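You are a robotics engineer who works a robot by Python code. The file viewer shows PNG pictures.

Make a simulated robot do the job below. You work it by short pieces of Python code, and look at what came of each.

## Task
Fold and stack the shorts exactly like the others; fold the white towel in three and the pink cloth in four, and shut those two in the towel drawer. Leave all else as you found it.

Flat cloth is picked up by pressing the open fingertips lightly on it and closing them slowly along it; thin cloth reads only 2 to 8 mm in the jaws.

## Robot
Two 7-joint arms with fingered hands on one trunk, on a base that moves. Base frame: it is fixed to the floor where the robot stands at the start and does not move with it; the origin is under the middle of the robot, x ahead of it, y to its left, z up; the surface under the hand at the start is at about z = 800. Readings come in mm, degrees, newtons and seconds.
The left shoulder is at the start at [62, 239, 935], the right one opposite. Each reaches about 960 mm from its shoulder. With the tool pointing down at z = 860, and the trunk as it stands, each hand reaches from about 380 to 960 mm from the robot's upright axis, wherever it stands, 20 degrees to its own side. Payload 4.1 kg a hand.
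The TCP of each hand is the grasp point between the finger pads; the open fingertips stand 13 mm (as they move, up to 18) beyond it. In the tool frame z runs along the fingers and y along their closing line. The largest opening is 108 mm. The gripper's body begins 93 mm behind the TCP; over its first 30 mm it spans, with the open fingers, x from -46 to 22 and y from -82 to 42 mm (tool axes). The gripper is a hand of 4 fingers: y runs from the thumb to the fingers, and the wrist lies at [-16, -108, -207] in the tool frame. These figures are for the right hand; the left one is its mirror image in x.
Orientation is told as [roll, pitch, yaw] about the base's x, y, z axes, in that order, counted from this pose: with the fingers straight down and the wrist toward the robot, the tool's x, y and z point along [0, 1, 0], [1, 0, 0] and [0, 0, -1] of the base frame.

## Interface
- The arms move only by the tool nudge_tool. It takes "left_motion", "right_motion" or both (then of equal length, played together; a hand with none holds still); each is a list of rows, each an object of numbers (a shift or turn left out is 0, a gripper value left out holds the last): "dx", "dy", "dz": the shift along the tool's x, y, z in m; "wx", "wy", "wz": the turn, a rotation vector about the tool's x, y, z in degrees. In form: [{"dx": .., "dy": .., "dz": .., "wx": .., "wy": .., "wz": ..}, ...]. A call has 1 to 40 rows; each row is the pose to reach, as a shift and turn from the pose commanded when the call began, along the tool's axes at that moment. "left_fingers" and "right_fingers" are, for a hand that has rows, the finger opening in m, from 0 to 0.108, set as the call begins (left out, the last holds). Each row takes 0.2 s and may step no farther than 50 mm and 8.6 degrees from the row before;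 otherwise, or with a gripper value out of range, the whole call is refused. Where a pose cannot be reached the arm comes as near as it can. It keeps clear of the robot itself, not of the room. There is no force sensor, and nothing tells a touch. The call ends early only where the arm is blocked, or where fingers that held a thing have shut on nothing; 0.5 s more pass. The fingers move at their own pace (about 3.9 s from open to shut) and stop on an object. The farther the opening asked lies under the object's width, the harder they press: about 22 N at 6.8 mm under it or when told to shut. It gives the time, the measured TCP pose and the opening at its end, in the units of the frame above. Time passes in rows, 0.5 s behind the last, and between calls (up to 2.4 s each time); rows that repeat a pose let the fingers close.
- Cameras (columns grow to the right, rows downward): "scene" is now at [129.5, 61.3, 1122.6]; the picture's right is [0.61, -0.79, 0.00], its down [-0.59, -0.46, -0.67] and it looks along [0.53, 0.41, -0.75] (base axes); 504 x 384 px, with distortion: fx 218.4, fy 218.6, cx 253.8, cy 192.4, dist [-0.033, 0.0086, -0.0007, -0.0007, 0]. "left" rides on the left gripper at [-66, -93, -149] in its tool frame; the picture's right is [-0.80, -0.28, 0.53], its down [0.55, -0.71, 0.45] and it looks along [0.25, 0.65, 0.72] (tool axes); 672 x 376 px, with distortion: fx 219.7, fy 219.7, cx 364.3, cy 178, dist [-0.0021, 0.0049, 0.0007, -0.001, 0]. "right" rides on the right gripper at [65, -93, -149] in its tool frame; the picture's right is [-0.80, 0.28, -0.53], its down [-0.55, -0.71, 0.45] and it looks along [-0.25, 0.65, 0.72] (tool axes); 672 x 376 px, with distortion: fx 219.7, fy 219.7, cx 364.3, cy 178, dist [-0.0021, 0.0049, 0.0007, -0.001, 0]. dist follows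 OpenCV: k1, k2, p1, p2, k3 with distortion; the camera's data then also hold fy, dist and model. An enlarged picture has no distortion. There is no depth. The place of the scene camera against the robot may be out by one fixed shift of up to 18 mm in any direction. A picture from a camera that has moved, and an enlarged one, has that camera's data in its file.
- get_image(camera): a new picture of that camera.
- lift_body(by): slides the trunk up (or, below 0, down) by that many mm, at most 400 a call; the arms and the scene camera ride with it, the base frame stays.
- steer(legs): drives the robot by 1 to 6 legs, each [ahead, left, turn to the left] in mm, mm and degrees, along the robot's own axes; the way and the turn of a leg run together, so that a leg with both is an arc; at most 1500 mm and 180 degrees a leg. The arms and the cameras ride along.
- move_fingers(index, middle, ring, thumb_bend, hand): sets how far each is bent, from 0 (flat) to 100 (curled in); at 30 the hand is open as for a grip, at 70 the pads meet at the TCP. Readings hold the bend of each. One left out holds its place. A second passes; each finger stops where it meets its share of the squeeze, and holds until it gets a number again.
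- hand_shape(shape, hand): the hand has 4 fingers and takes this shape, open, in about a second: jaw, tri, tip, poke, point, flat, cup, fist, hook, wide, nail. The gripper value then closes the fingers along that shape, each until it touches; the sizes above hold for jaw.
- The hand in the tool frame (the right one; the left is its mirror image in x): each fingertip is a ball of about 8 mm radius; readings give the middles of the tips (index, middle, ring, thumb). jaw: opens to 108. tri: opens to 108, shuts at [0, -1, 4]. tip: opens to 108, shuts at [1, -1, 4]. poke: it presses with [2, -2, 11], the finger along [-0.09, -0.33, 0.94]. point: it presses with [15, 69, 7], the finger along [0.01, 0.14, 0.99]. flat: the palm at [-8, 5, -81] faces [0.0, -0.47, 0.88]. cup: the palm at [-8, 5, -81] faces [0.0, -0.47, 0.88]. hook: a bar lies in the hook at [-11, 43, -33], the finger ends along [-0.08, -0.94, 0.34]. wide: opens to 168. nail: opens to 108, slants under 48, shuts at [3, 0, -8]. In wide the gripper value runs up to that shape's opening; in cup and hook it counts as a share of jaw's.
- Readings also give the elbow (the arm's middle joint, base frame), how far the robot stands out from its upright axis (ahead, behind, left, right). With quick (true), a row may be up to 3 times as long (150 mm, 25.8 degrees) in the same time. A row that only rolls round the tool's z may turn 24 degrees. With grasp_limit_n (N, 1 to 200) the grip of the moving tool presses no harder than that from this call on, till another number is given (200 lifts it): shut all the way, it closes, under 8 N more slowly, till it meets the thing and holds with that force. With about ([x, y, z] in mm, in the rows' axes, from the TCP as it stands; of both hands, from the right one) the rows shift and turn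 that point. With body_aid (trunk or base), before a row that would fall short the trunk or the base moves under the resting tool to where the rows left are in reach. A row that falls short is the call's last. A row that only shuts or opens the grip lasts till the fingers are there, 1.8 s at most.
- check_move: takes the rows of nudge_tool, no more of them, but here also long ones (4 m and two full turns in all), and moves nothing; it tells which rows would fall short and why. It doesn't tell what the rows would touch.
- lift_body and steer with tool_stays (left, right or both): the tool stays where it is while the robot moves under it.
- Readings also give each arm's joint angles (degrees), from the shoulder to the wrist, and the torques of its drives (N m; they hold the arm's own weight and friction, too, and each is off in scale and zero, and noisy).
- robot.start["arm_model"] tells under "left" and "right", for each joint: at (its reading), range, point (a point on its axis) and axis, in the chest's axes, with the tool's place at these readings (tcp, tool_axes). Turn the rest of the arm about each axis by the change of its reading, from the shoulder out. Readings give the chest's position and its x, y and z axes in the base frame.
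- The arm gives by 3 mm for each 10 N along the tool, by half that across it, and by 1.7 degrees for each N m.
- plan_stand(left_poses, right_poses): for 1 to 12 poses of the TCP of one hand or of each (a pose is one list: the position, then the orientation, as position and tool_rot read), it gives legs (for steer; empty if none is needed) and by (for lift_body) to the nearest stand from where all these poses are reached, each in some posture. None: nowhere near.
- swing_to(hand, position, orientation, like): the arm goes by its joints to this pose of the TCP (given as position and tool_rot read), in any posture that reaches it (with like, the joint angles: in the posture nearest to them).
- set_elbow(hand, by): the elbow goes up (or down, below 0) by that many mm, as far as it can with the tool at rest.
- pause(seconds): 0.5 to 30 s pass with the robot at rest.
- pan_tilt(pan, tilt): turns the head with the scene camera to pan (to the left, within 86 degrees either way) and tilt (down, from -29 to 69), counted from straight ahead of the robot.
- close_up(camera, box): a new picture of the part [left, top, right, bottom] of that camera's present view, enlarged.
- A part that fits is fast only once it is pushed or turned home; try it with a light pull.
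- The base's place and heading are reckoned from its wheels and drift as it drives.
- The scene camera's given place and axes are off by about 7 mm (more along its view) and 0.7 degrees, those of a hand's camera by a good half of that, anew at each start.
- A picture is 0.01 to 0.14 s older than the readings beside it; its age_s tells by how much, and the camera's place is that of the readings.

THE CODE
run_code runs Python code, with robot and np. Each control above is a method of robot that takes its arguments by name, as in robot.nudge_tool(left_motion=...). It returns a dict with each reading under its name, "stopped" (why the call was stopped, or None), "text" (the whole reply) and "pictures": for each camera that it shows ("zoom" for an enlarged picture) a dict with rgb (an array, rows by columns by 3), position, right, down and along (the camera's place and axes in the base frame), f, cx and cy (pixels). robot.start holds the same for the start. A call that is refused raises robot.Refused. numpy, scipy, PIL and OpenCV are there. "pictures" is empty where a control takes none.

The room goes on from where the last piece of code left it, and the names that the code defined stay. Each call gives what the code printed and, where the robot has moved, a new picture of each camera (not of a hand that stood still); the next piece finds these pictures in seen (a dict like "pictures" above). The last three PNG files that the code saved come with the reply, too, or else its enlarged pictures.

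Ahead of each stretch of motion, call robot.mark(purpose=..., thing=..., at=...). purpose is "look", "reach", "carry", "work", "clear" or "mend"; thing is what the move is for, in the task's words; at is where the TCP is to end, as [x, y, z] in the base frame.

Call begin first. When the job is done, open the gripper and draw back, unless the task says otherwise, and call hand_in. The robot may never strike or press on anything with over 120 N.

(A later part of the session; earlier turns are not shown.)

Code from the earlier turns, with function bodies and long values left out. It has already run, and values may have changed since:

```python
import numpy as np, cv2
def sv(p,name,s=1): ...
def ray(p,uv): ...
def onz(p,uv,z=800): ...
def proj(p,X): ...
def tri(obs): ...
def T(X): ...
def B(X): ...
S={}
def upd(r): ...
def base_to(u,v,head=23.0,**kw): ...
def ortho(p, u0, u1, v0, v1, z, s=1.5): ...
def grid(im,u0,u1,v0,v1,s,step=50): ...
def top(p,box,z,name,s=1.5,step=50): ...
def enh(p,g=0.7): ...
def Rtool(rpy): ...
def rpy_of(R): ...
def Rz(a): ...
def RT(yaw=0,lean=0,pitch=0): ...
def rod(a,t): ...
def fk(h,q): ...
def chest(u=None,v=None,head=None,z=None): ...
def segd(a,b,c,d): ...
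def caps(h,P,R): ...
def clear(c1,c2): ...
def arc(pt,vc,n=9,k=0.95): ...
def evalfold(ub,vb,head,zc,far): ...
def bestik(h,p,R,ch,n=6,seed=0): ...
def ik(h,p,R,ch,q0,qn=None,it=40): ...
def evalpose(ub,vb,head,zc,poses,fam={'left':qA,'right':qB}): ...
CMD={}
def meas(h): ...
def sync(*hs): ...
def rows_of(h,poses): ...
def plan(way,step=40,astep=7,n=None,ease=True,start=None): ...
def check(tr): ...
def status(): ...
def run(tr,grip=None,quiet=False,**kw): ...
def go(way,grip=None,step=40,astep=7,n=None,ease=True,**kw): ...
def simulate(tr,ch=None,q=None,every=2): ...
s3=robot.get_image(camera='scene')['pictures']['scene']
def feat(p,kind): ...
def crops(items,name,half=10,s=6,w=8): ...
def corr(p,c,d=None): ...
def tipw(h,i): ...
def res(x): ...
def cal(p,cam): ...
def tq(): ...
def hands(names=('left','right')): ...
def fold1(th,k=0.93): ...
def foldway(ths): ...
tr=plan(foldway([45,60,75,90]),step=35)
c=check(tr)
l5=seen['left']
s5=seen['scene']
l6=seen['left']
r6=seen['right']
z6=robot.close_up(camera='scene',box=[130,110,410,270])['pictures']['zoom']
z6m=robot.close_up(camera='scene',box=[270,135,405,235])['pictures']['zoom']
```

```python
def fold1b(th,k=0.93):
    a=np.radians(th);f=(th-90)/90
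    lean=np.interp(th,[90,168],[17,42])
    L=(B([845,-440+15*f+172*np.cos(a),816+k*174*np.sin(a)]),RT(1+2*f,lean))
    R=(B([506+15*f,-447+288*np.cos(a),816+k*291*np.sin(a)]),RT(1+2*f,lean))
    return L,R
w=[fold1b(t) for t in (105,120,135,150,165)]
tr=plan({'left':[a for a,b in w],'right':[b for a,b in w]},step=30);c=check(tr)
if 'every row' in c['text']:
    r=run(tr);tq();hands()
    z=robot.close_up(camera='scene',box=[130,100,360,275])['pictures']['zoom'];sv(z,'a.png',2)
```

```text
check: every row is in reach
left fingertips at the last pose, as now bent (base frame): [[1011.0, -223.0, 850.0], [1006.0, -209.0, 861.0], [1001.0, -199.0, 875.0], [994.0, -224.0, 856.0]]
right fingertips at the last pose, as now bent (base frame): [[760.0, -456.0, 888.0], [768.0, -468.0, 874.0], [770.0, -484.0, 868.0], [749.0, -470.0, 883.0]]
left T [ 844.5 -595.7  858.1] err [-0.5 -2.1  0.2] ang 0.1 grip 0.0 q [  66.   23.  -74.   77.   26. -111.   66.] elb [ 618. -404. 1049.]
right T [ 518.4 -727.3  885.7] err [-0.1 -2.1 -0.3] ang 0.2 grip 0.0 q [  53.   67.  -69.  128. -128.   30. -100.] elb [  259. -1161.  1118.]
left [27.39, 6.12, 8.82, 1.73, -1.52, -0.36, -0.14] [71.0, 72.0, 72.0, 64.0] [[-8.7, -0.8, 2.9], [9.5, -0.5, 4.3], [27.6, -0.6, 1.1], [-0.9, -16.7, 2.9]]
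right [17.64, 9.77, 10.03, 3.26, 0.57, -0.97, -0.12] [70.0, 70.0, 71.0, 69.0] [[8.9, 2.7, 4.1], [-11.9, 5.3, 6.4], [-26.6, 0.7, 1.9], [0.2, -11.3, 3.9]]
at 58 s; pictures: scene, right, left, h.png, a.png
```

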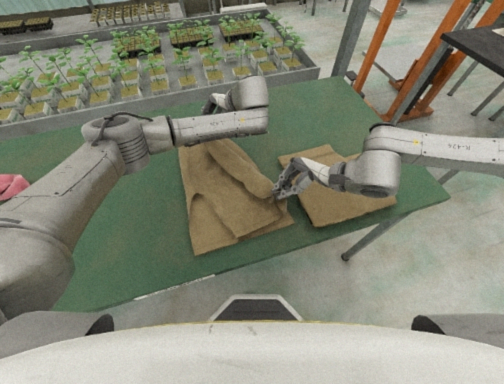

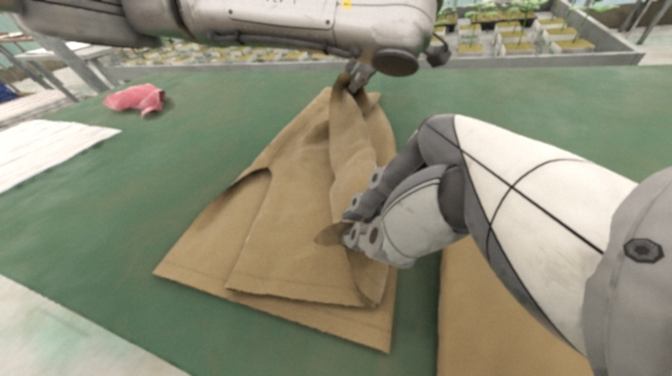

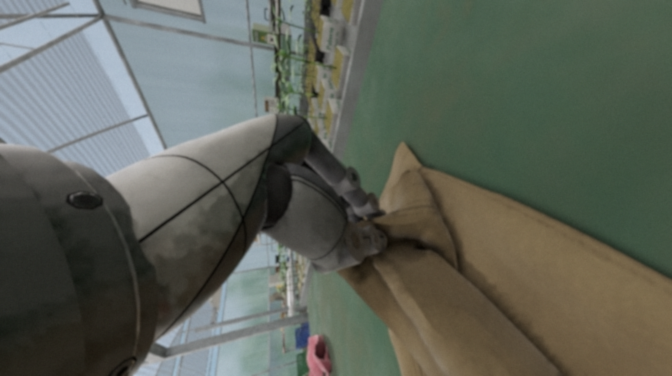

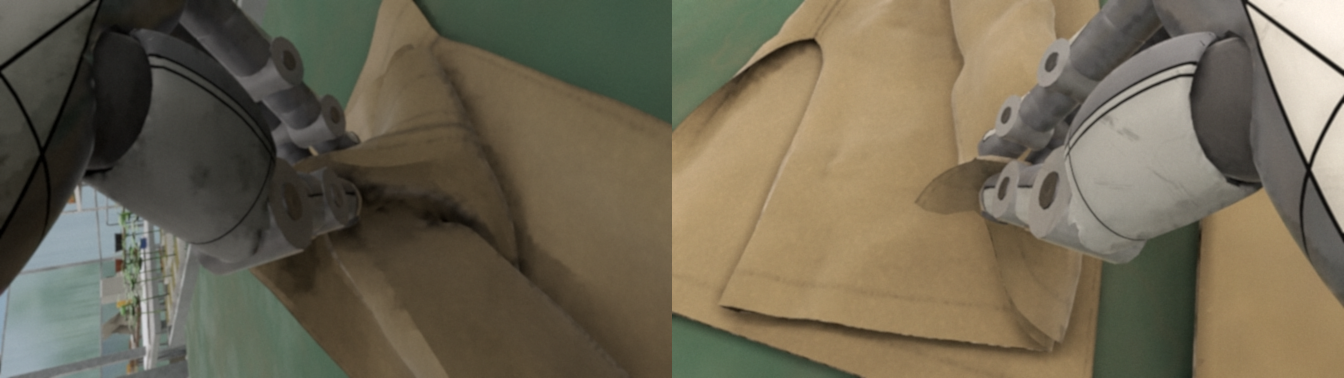

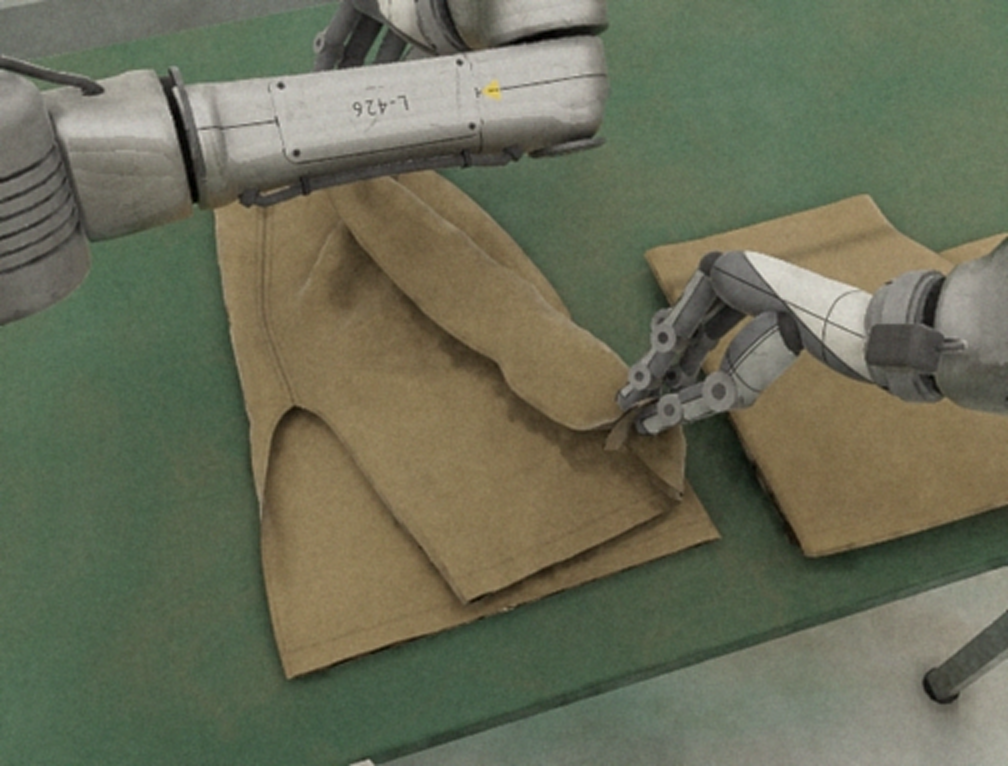

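```python
robot.mark(purpose='mend',thing='shorts',at=B([845,-418,975]).tolist())
way={'left':[(B([845,-545,925]),RT(2,32)),(B([845,-480,968]),RT(2,22)),(B([845,-418,975]),RT(2,15))],
     'right':[(B([516,-635,985]),RT(2,32)),(B([510,-525,1068]),RT(2,22)),(B([503,-425,1084]),RT(2,15))]}
tr=plan(way,step=35);c=check(tr)
if 'every row' in c['text']:
    r=run(tr);hands()
    z=robot.close_up(camera='scene',box=[100,100,330,275])['pictures']['zoom'];sv(z,'a.png',2)
    top(cal(z,'scene'),(380,980,-850,-330),806,'b.png',1.3)
```

```text
check: every row is in reach
left fingertips at the last pose, as now bent (base frame): [[944.0, -64.0, 970.0], [937.0, -48.0, 974.0], [930.0, -33.0, 982.0], [926.0, -63.0, 973.0]]
right fingertips at the last pose, as now bent (base frame): [[628.0, -186.0, 1082.0], [638.0, -203.0, 1076.0], [640.0, -220.0, 1076.0], [618.0, -201.0, 1080.0]]
left T [ 844.4 -419.5  975.6] err [-0.6 -1.5  0.6] ang 0.2 grip 0.0 q [  53.   57.  -47.  114.   37. -104.   66.] elb [ 587. -168. 1090.]
right T [ 502.5 -427.  1084.9] err [-0.5 -2.   0.9] ang 0.2 grip 0.0 q [ 104.   11.  -60.  112. -116.   92.  -72.] elb [ 511. -810. 1286.]
at 62 s; pictures: scene, right, left, h.png, a.png, b.png
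```

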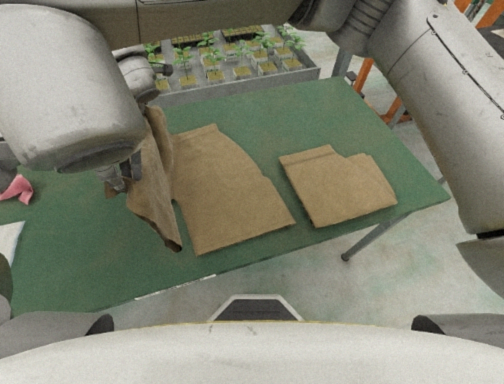

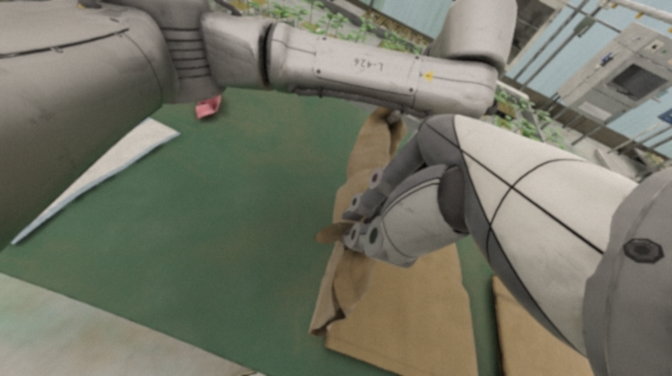

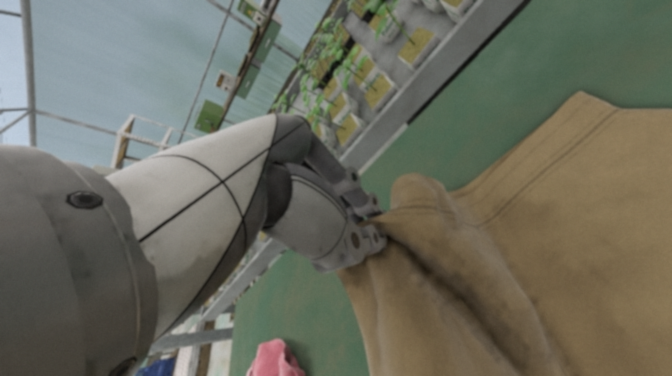

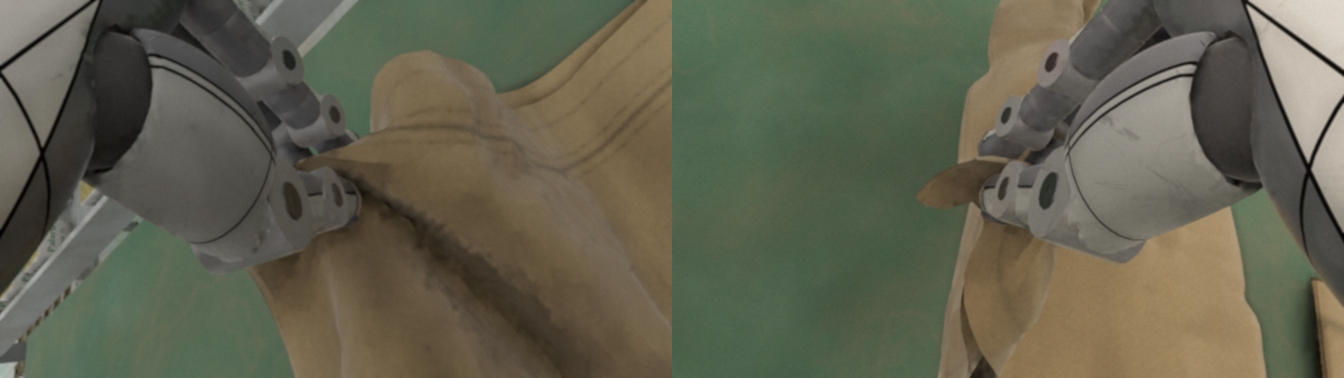

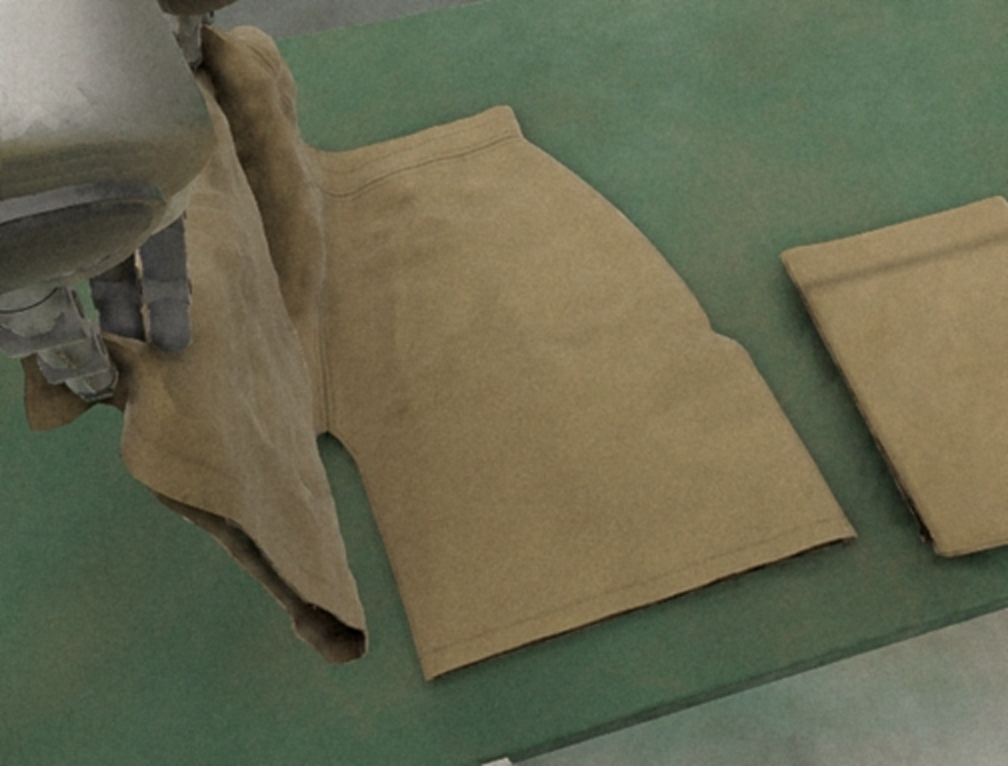

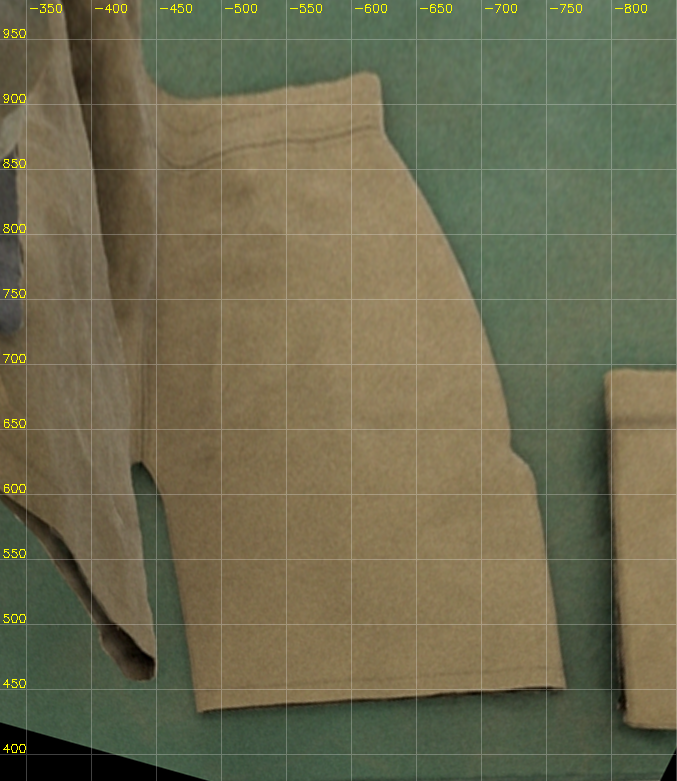

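```python
robot.mark(purpose='work',thing='shorts',at=B([845,-598,842]).tolist())
def mk(lmaxL,lmaxR,yl=2):
    return {'left':[(B([843,-438,958]),RT(2,20)),(B([843,-485,915]),RT(2+(yl-2)*.4,lmaxL*.62)),(B([844,-530,876]),RT(2+(yl-2)*.8,lmaxL*.88)),(B([845,-568,852]),RT(yl,lmaxL))],
     'right':[(B([500,-448,1064]),RT(2,20)),(B([505,-530,982]),RT(2,lmaxR*.62)),(B([512,-610,905]),RT(3,lmaxR*.88)),(B([517,-685,858]),RT(3,lmaxR))]}
for a in ((58,62),):
    w=mk(*a);w2={'left':w['left']+[(B([846,-600,842]),RT(2,a[0]))],'right':w['right']+[(B([520,-740,848]),RT(3,a[1]))]}
    c=check(plan(w2,step=30))
    print(T(w2['left'][-1][0]+w2['left'][-1][1]@[-66,-93,-149]),T(w2['right'][-1][0]+w2['right'][-1][1]@[-51,0,-100]))
```

```text
check: every row is in reach
left fingertips at the last pose, as now bent (base frame): [[1014.0, -226.0, 833.0], [1010.0, -216.0, 848.0], [1007.0, -210.0, 865.0], [998.0, -228.0, 841.0]]
right fingertips at the last pose, as now bent (base frame): [[767.0, -471.0, 854.0], [773.0, -477.0, 836.0], [774.0, -490.0, 824.0], [756.0, -482.0, 846.0]]
[ 758.7 -764.5  865. ] [ 525.9 -852.1  849.9]
at 63 s; pictures: scene
```

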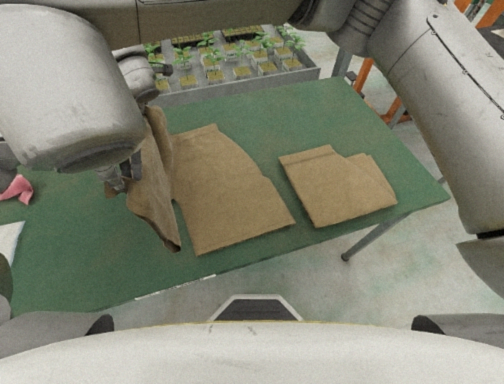

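```python
r=go(w,step=28);hands()
def look(box=(130,100,360,275),tb=(380,980,-850,-380),z=810,s=1.4):
    p=robot.close_up(camera='scene',box=list(box))['pictures']['zoom'];sv(p,'a.png',2)
    if tb: top(cal(p,'scene'),tb,z,'b.png',s)
    return p
look();
```

```text
left T [ 845.  -569.4  851.7] err [-0.  -1.4 -0.3] ang 0.2 grip 0.0 q [  69.   20.  -87.   69.   29. -114.   61.] elb [ 618. -428. 1059.]
right T [ 517.  -686.7  857.7] err [-0.  -1.7 -0.3] ang 0.4 grip 0.0 q [  49.   61.  -77.  119. -142.    5.  -83.] elb [  268. -1148.  1079.]
at 68 s; pictures: scene, right, left, h.png, a.png, b.png
```

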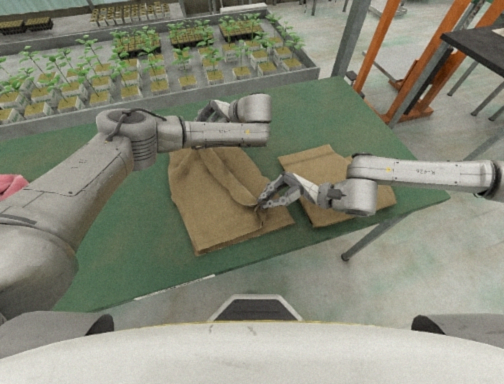

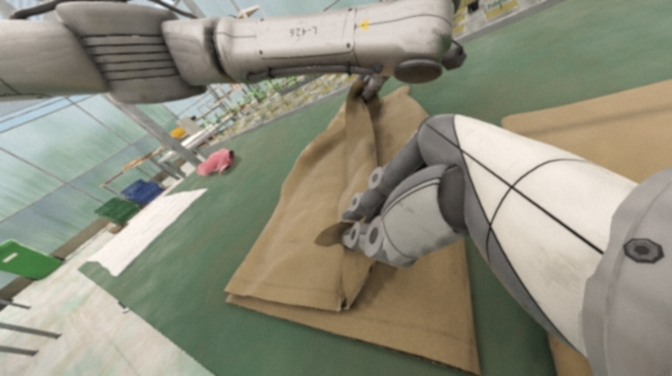

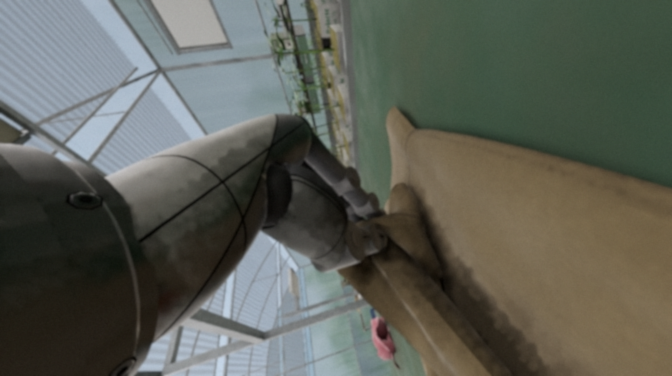

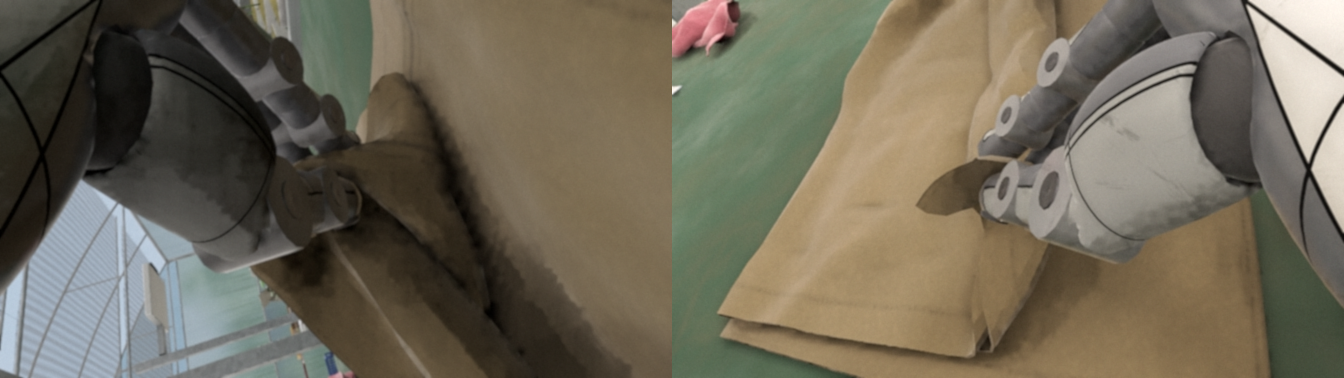

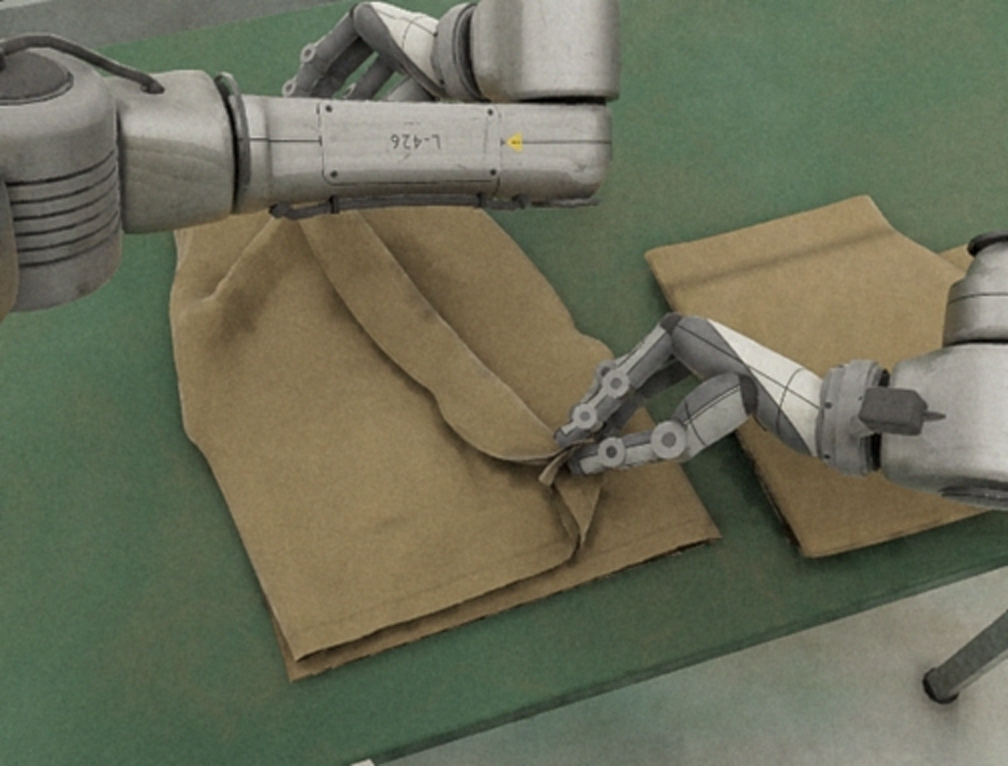

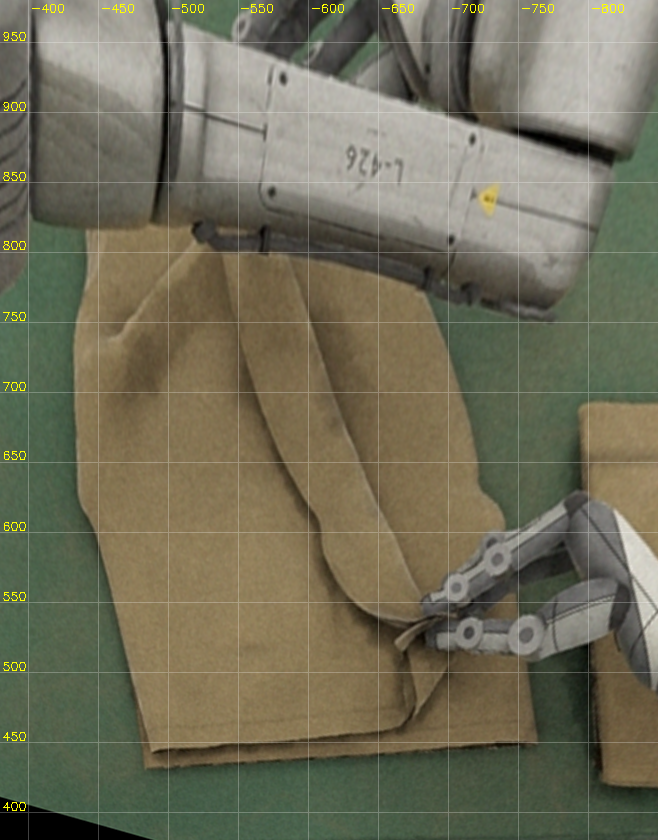

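```python
r=go({'left':[(B([847,-592,836]),RT(2,58))],'right':[(B([512,-714,842]),RT(3,62))]},step=12)
z=robot.close_up(camera='scene',box=[130,100,360,275])['pictures']['zoom'];sv(z,'c.png',1.5)
robot.mark(purpose='clear',thing='shorts')
r=run({h:[CMD[h]]*8 for h in CMD},{'left':45,'right':45})
look();
```

```text
left T [ 846.9 -593.1  836.4] err [-0.1 -1.1  0.4] ang 0.2 grip 0.0 q [  69.   14.  -88.   61.   29. -111.   60.] elb [ 606. -460. 1051.]
right T [ 512.  -715.   841.9] err [ 0.  -1.  -0.1] ang 0.4 grip 0.0 q [  50.   64.  -82.  117. -143.   -1.  -82.] elb [  258. -1155.  1093.]
left T [ 847.  -593.1  836.5] err [-0.  -1.1  0.5] ang 0.1 grip 44.4 q [  69.   14.  -88.   61.   29. -111.   60.] elb [ 606. -460. 1051.]
right T [ 512.  -715.1  842.1] err [-0.  -1.1  0.1] ang 0.4 grip 44.7 q [  50.   64.  -82.  117. -143.   -1.  -82.] elb [  259. -1155.  1094.]
at 73 s; pictures: scene, right, left, c.png, a.png, b.png
```

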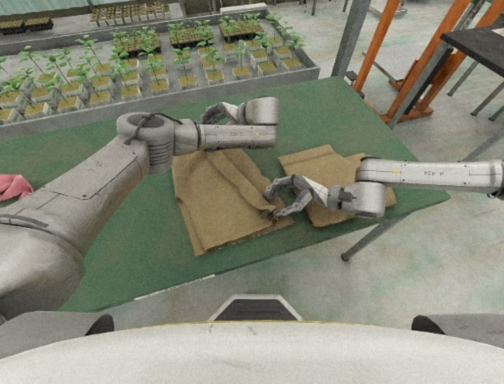

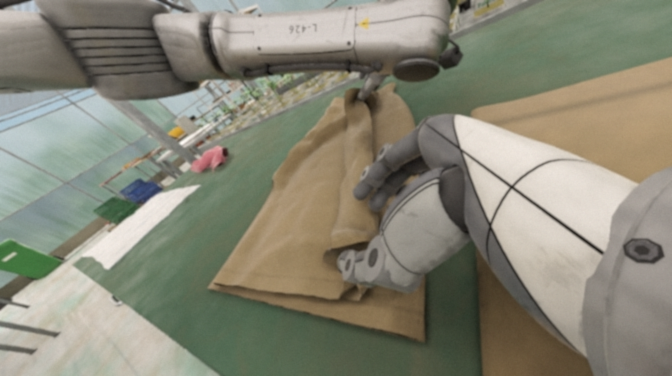

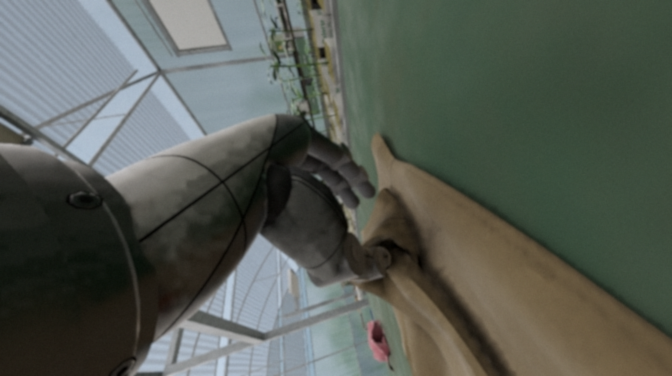

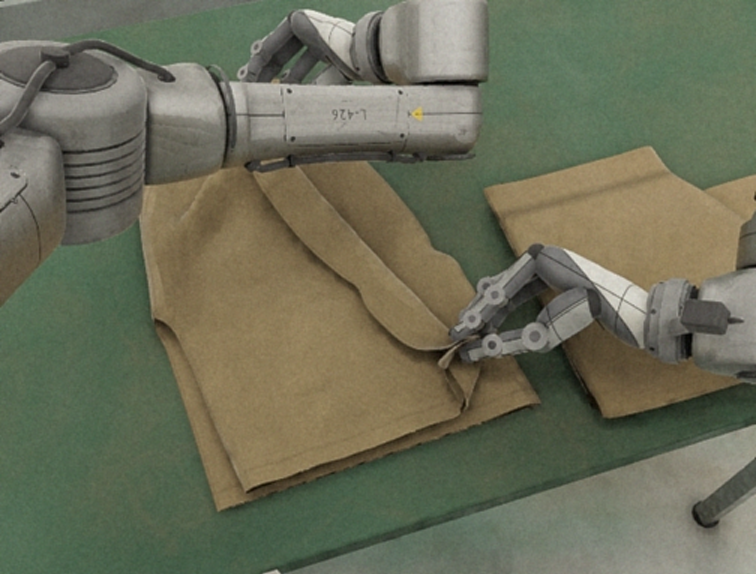

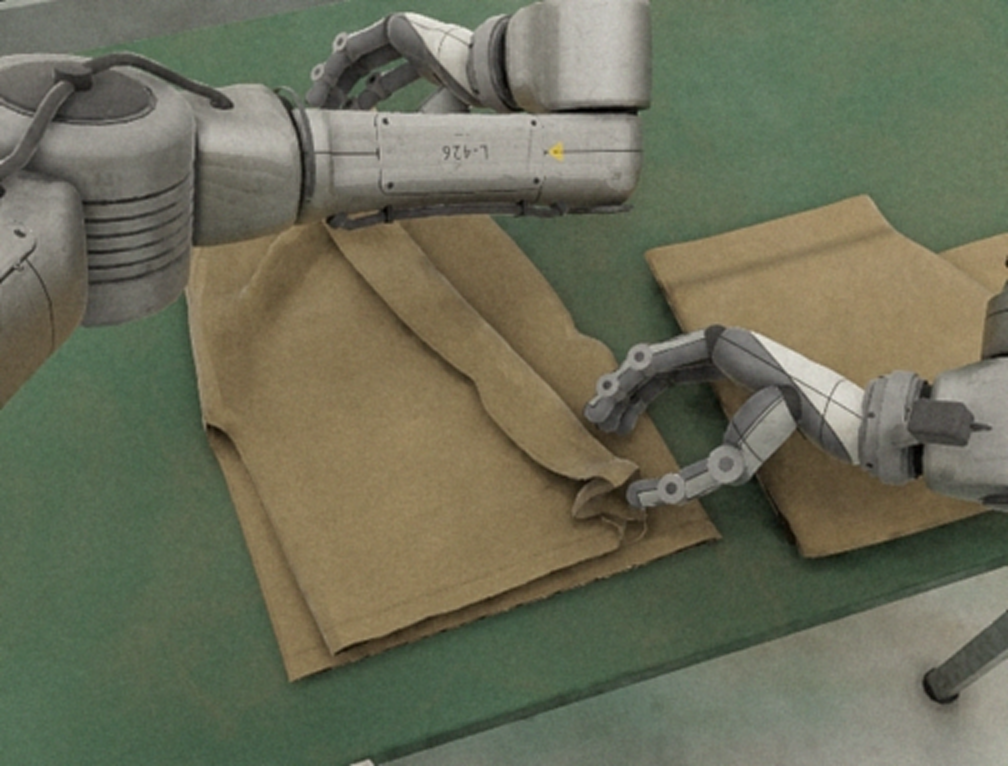

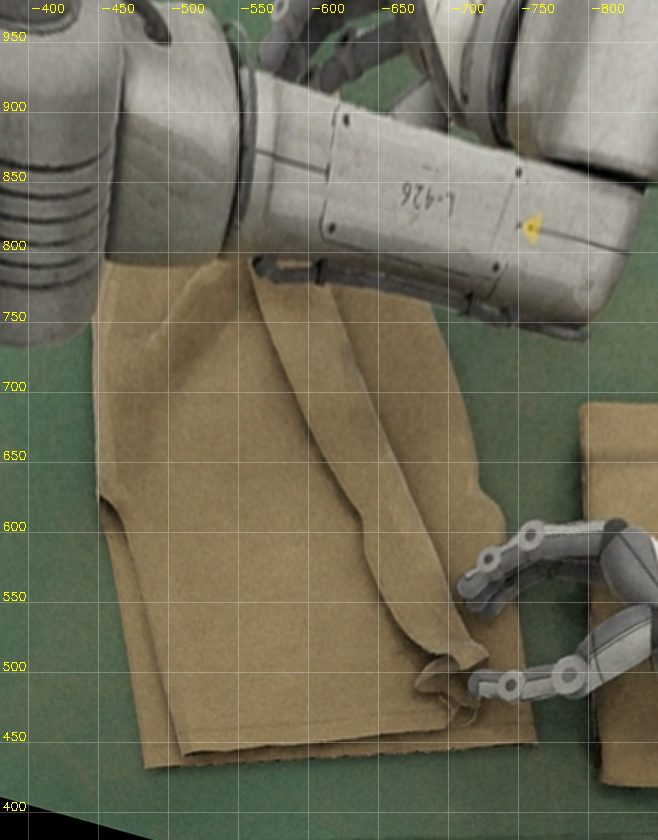

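```python
robot.mark(purpose='clear',thing='shorts',at=B([830,-400,940]).tolist())
way={'left':[(B([847,-612,872]),RT(2,52)),(B([835,-540,935]),RT(0,25)),(B([800,-380,950]),RT(-10,0))],
     'right':[(B([512,-738,875]),RT(3,55)),(B([520,-760,925]),RT(3,28)),(B([540,-770,940]),RT(3,0))]}
tr=plan(way);c=check(tr)
if 'every row' in c['text']:
    run(tr);p=look((130,100,330,270))
```

```text
check: every row is in reach
left fingertips at the last pose, as now bent (base frame): [[916.0, -41.0, 945.0], [912.0, -22.0, 946.0], [909.0, -6.0, 950.0], [854.0, -43.0, 947.0]]
right fingertips at the last pose, as now bent (base frame): [[823.0, -479.0, 936.0], [830.0, -495.0, 935.0], [838.0, -510.0, 940.0], [772.0, -516.0, 937.0]]
left T [ 799.5 -381.3  950.6] err [-0.5 -1.3  0.6] ang 0.3 grip 44.4 q [ 37.  73. -39. 125.  46. -76.  64.] elb [ 507.  -63. 1111.]
right T [ 539.7 -771.4  940. ] err [-0.3 -1.4  0. ] ang 0.1 grip 44.7 q [  96.   58.  -93.  133. -127.   65.  -91.] elb [  376. -1087.  1296.]
at 76 s; pictures: scene, right, left, a.png, b.png
```

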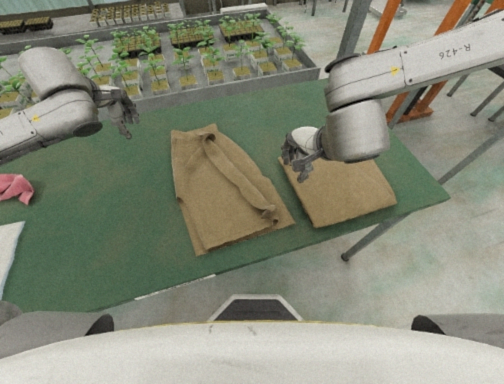

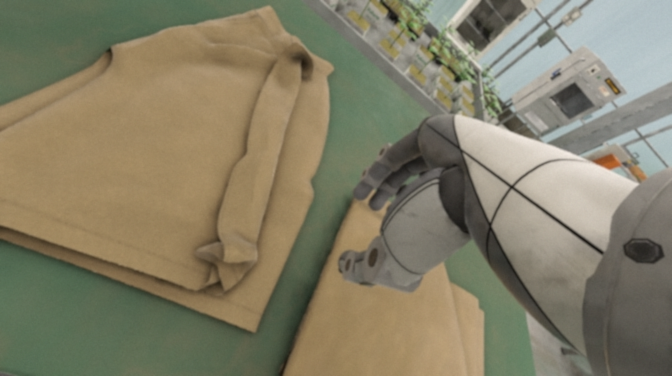

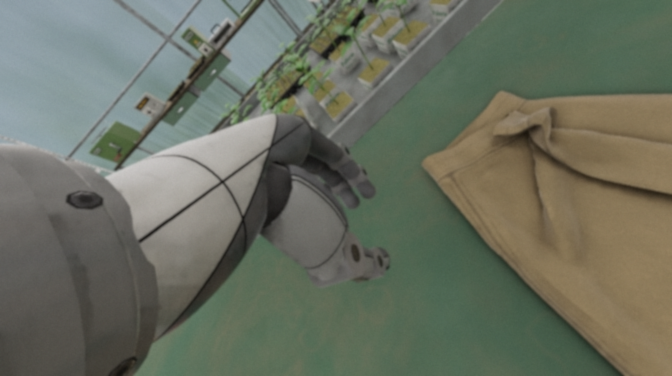

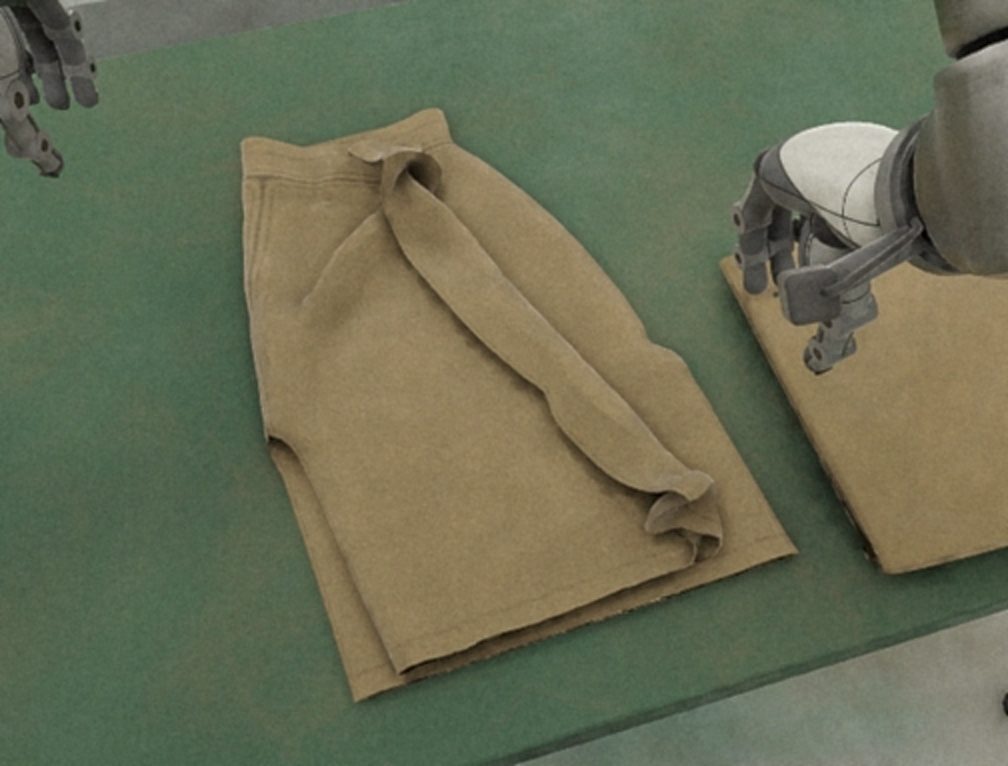

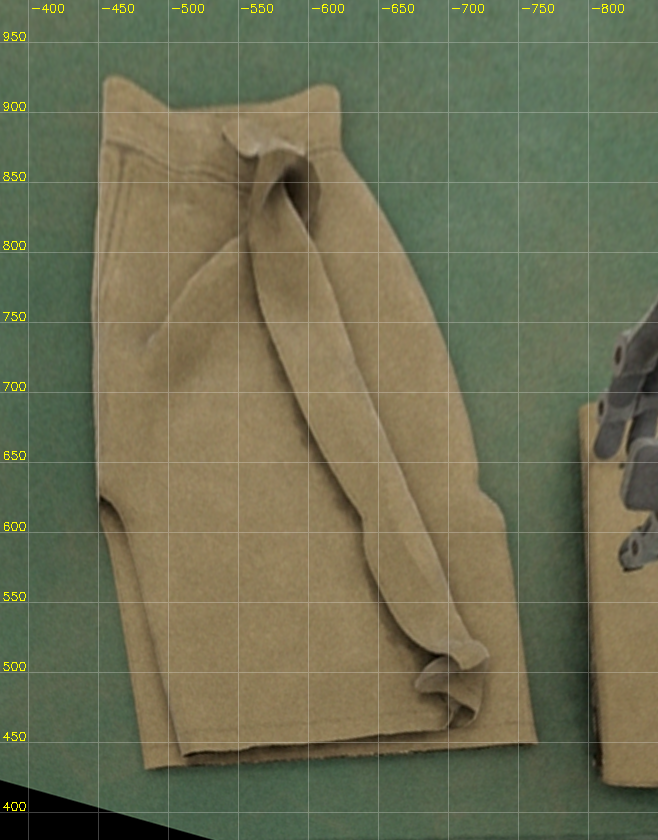

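```python
a=robot.close_up(camera='right',box=[175,215,295,305])['pictures']['zoom']
b=robot.close_up(camera='left',box=[465,85,585,175])['pictures']['zoom']
c=robot.close_up(camera='right',box=[235,10,355,100])['pictures']['zoom']
d=robot.close_up(camera='scene',box=[170,112,254,176])['pictures']['zoom']
e=robot.close_up(camera='scene',box=[225,180,309,244])['pictures']['zoom']
sv(np.hstack([enh(b),enh(c,1)]),'a.png');sv(np.hstack([d['rgb'],e['rgb']]),'b.png',1.4);sv(a,'c.png',1.5)
s7=seen['scene'];l7=seen['left'];r7=seen['right']
def tri2(*o):
    X,e=tri([(cal(p,c),uv) for p,c,uv in o]);print(T(X),np.round(e,1));return T(X)
tri2((p,'scene',[645/2,527/2]),(r7,'right',[195,252]))
tri2((p,'scene',[712/2,480/2]),(r7,'right',[258,250]))
tri2((p,'scene',[543/2,391/2]),(r7,'right',[246,153]))
tri2((p,'scene',[349/2,151/2]),(l7,'left',[494,135]))
tri2((p,'scene',[244/2,139/2]),(l7,'left',[422,162]),(r7,'right',[270,6]))
```

```text
[ 484.5 -674.6  824.5] [0.5 0.5]
[ 510.6 -723.5  819.2] [4.1 4.1]
[ 603.9 -637.5  819.5] [0.1 0.1]
[ 844.1 -542.7  845.7] [0.1 0.1]
[ 899.8 -462.6  828.2] [1.3 1.5 1.4]
at 76 s; pictures: a.png, b.png, c.png
```

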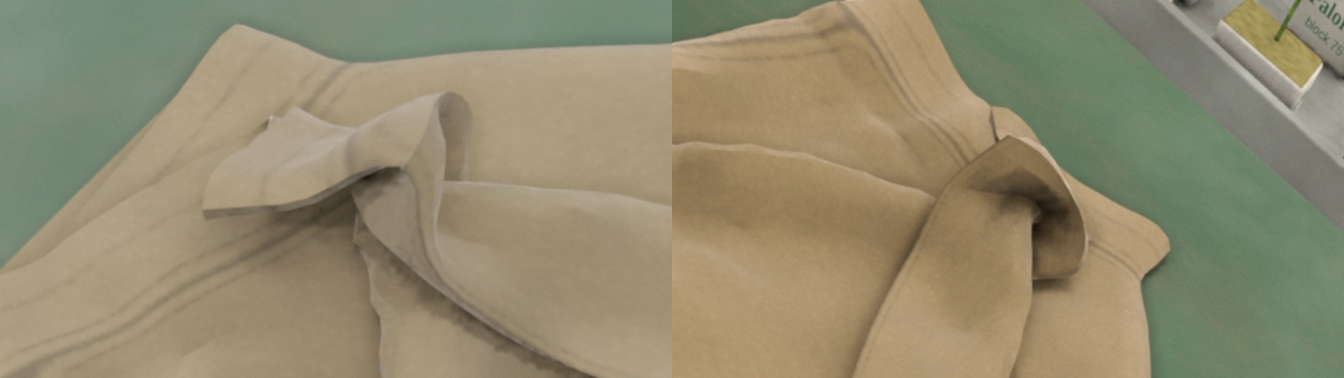

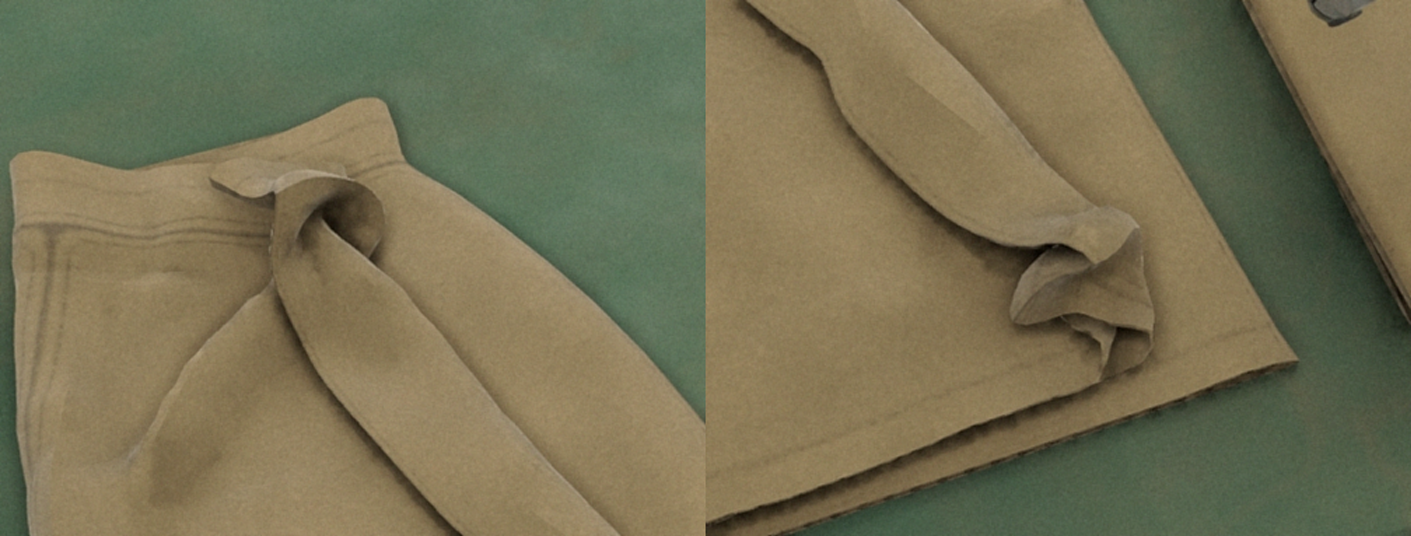

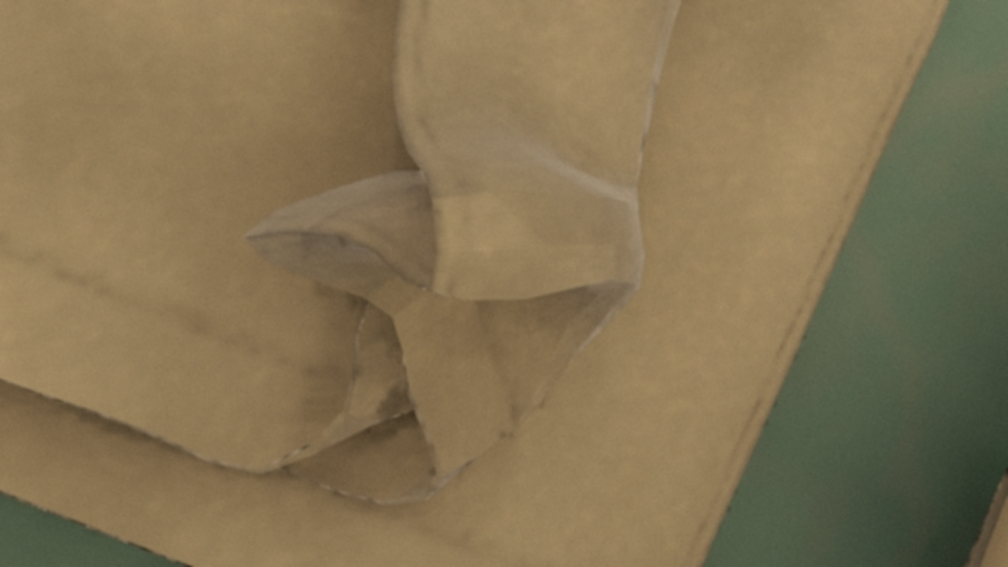

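```python
robot.mark(purpose='mend',thing='shorts',at=B([510,-548,816]).tolist())
way={'left':[(B([600,-500,900]),RT(-40)),(B([510,-548,845]),RT(-55)),(B([510,-548,817]),RT(-55))],
     'right':[(B([510,-730,915]),RT(40)),(B([495,-700,890]),RT(60)),(B([492,-690,880]),RT(62))]}
tr=plan(way);c=check(tr)
if 'every row' in c['text']:
    run(tr,{'left':6,'right':6});tq()
    go({'left':[(B([503,-524,817]),RT(-55))]},step=8)
    p=look((130,100,330,270))
```

```text
check: left hand would fall short: row 7, 8, 9, 10, 11 (row 7: joint 3, 4 at its end (1 is at the shoulder); short by 13.0 mm and 1.0 degrees; another posture of the arm reaches the last pose; with body_aid the robot looks for a place from which the rows are in reach)
left fingertips at the last pose, as now bent (base frame): [[705.0, -330.0, 812.0], [715.0, -314.0, 813.0], [725.0, -300.0, 817.0], [659.0, -288.0, 814.0]]
right fingertips at the last pose, as now bent (base frame): [[718.0, -413.0, 876.0], [736.0, -416.0, 875.0], [753.0, -416.0, 880.0], [724.0, -476.0, 877.0]]
at 76 s; pictures: scene
```

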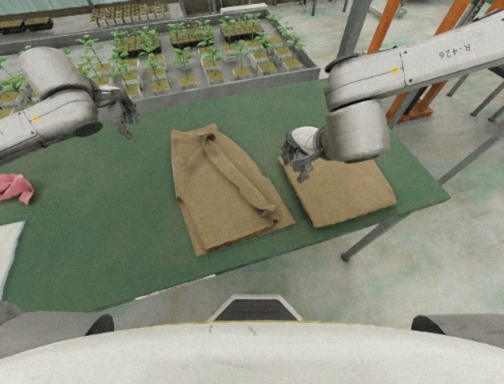

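```python
base_to(110,-590,24);sync();status()
p=look((170,95,370,265))
```

```text
base [ 112.2 -594.5] 23.7
left T [ 718.1 -229.1  950.7] err [0. 0. 0.] ang 0.0 grip 44.4 q [ 36.  73. -39. 125.  46. -76.  64.] elb [ 346.  -10. 1110.]
right T [ 582.5 -677.9  940.4] err [0. 0. 0.] ang 0.0 grip 44.7 q [  96.   58.  -93.  133. -127.   65.  -91.] elb [  518. -1027.  1296.]
at 77 s; pictures: scene, right, left, a.png, b.png
```

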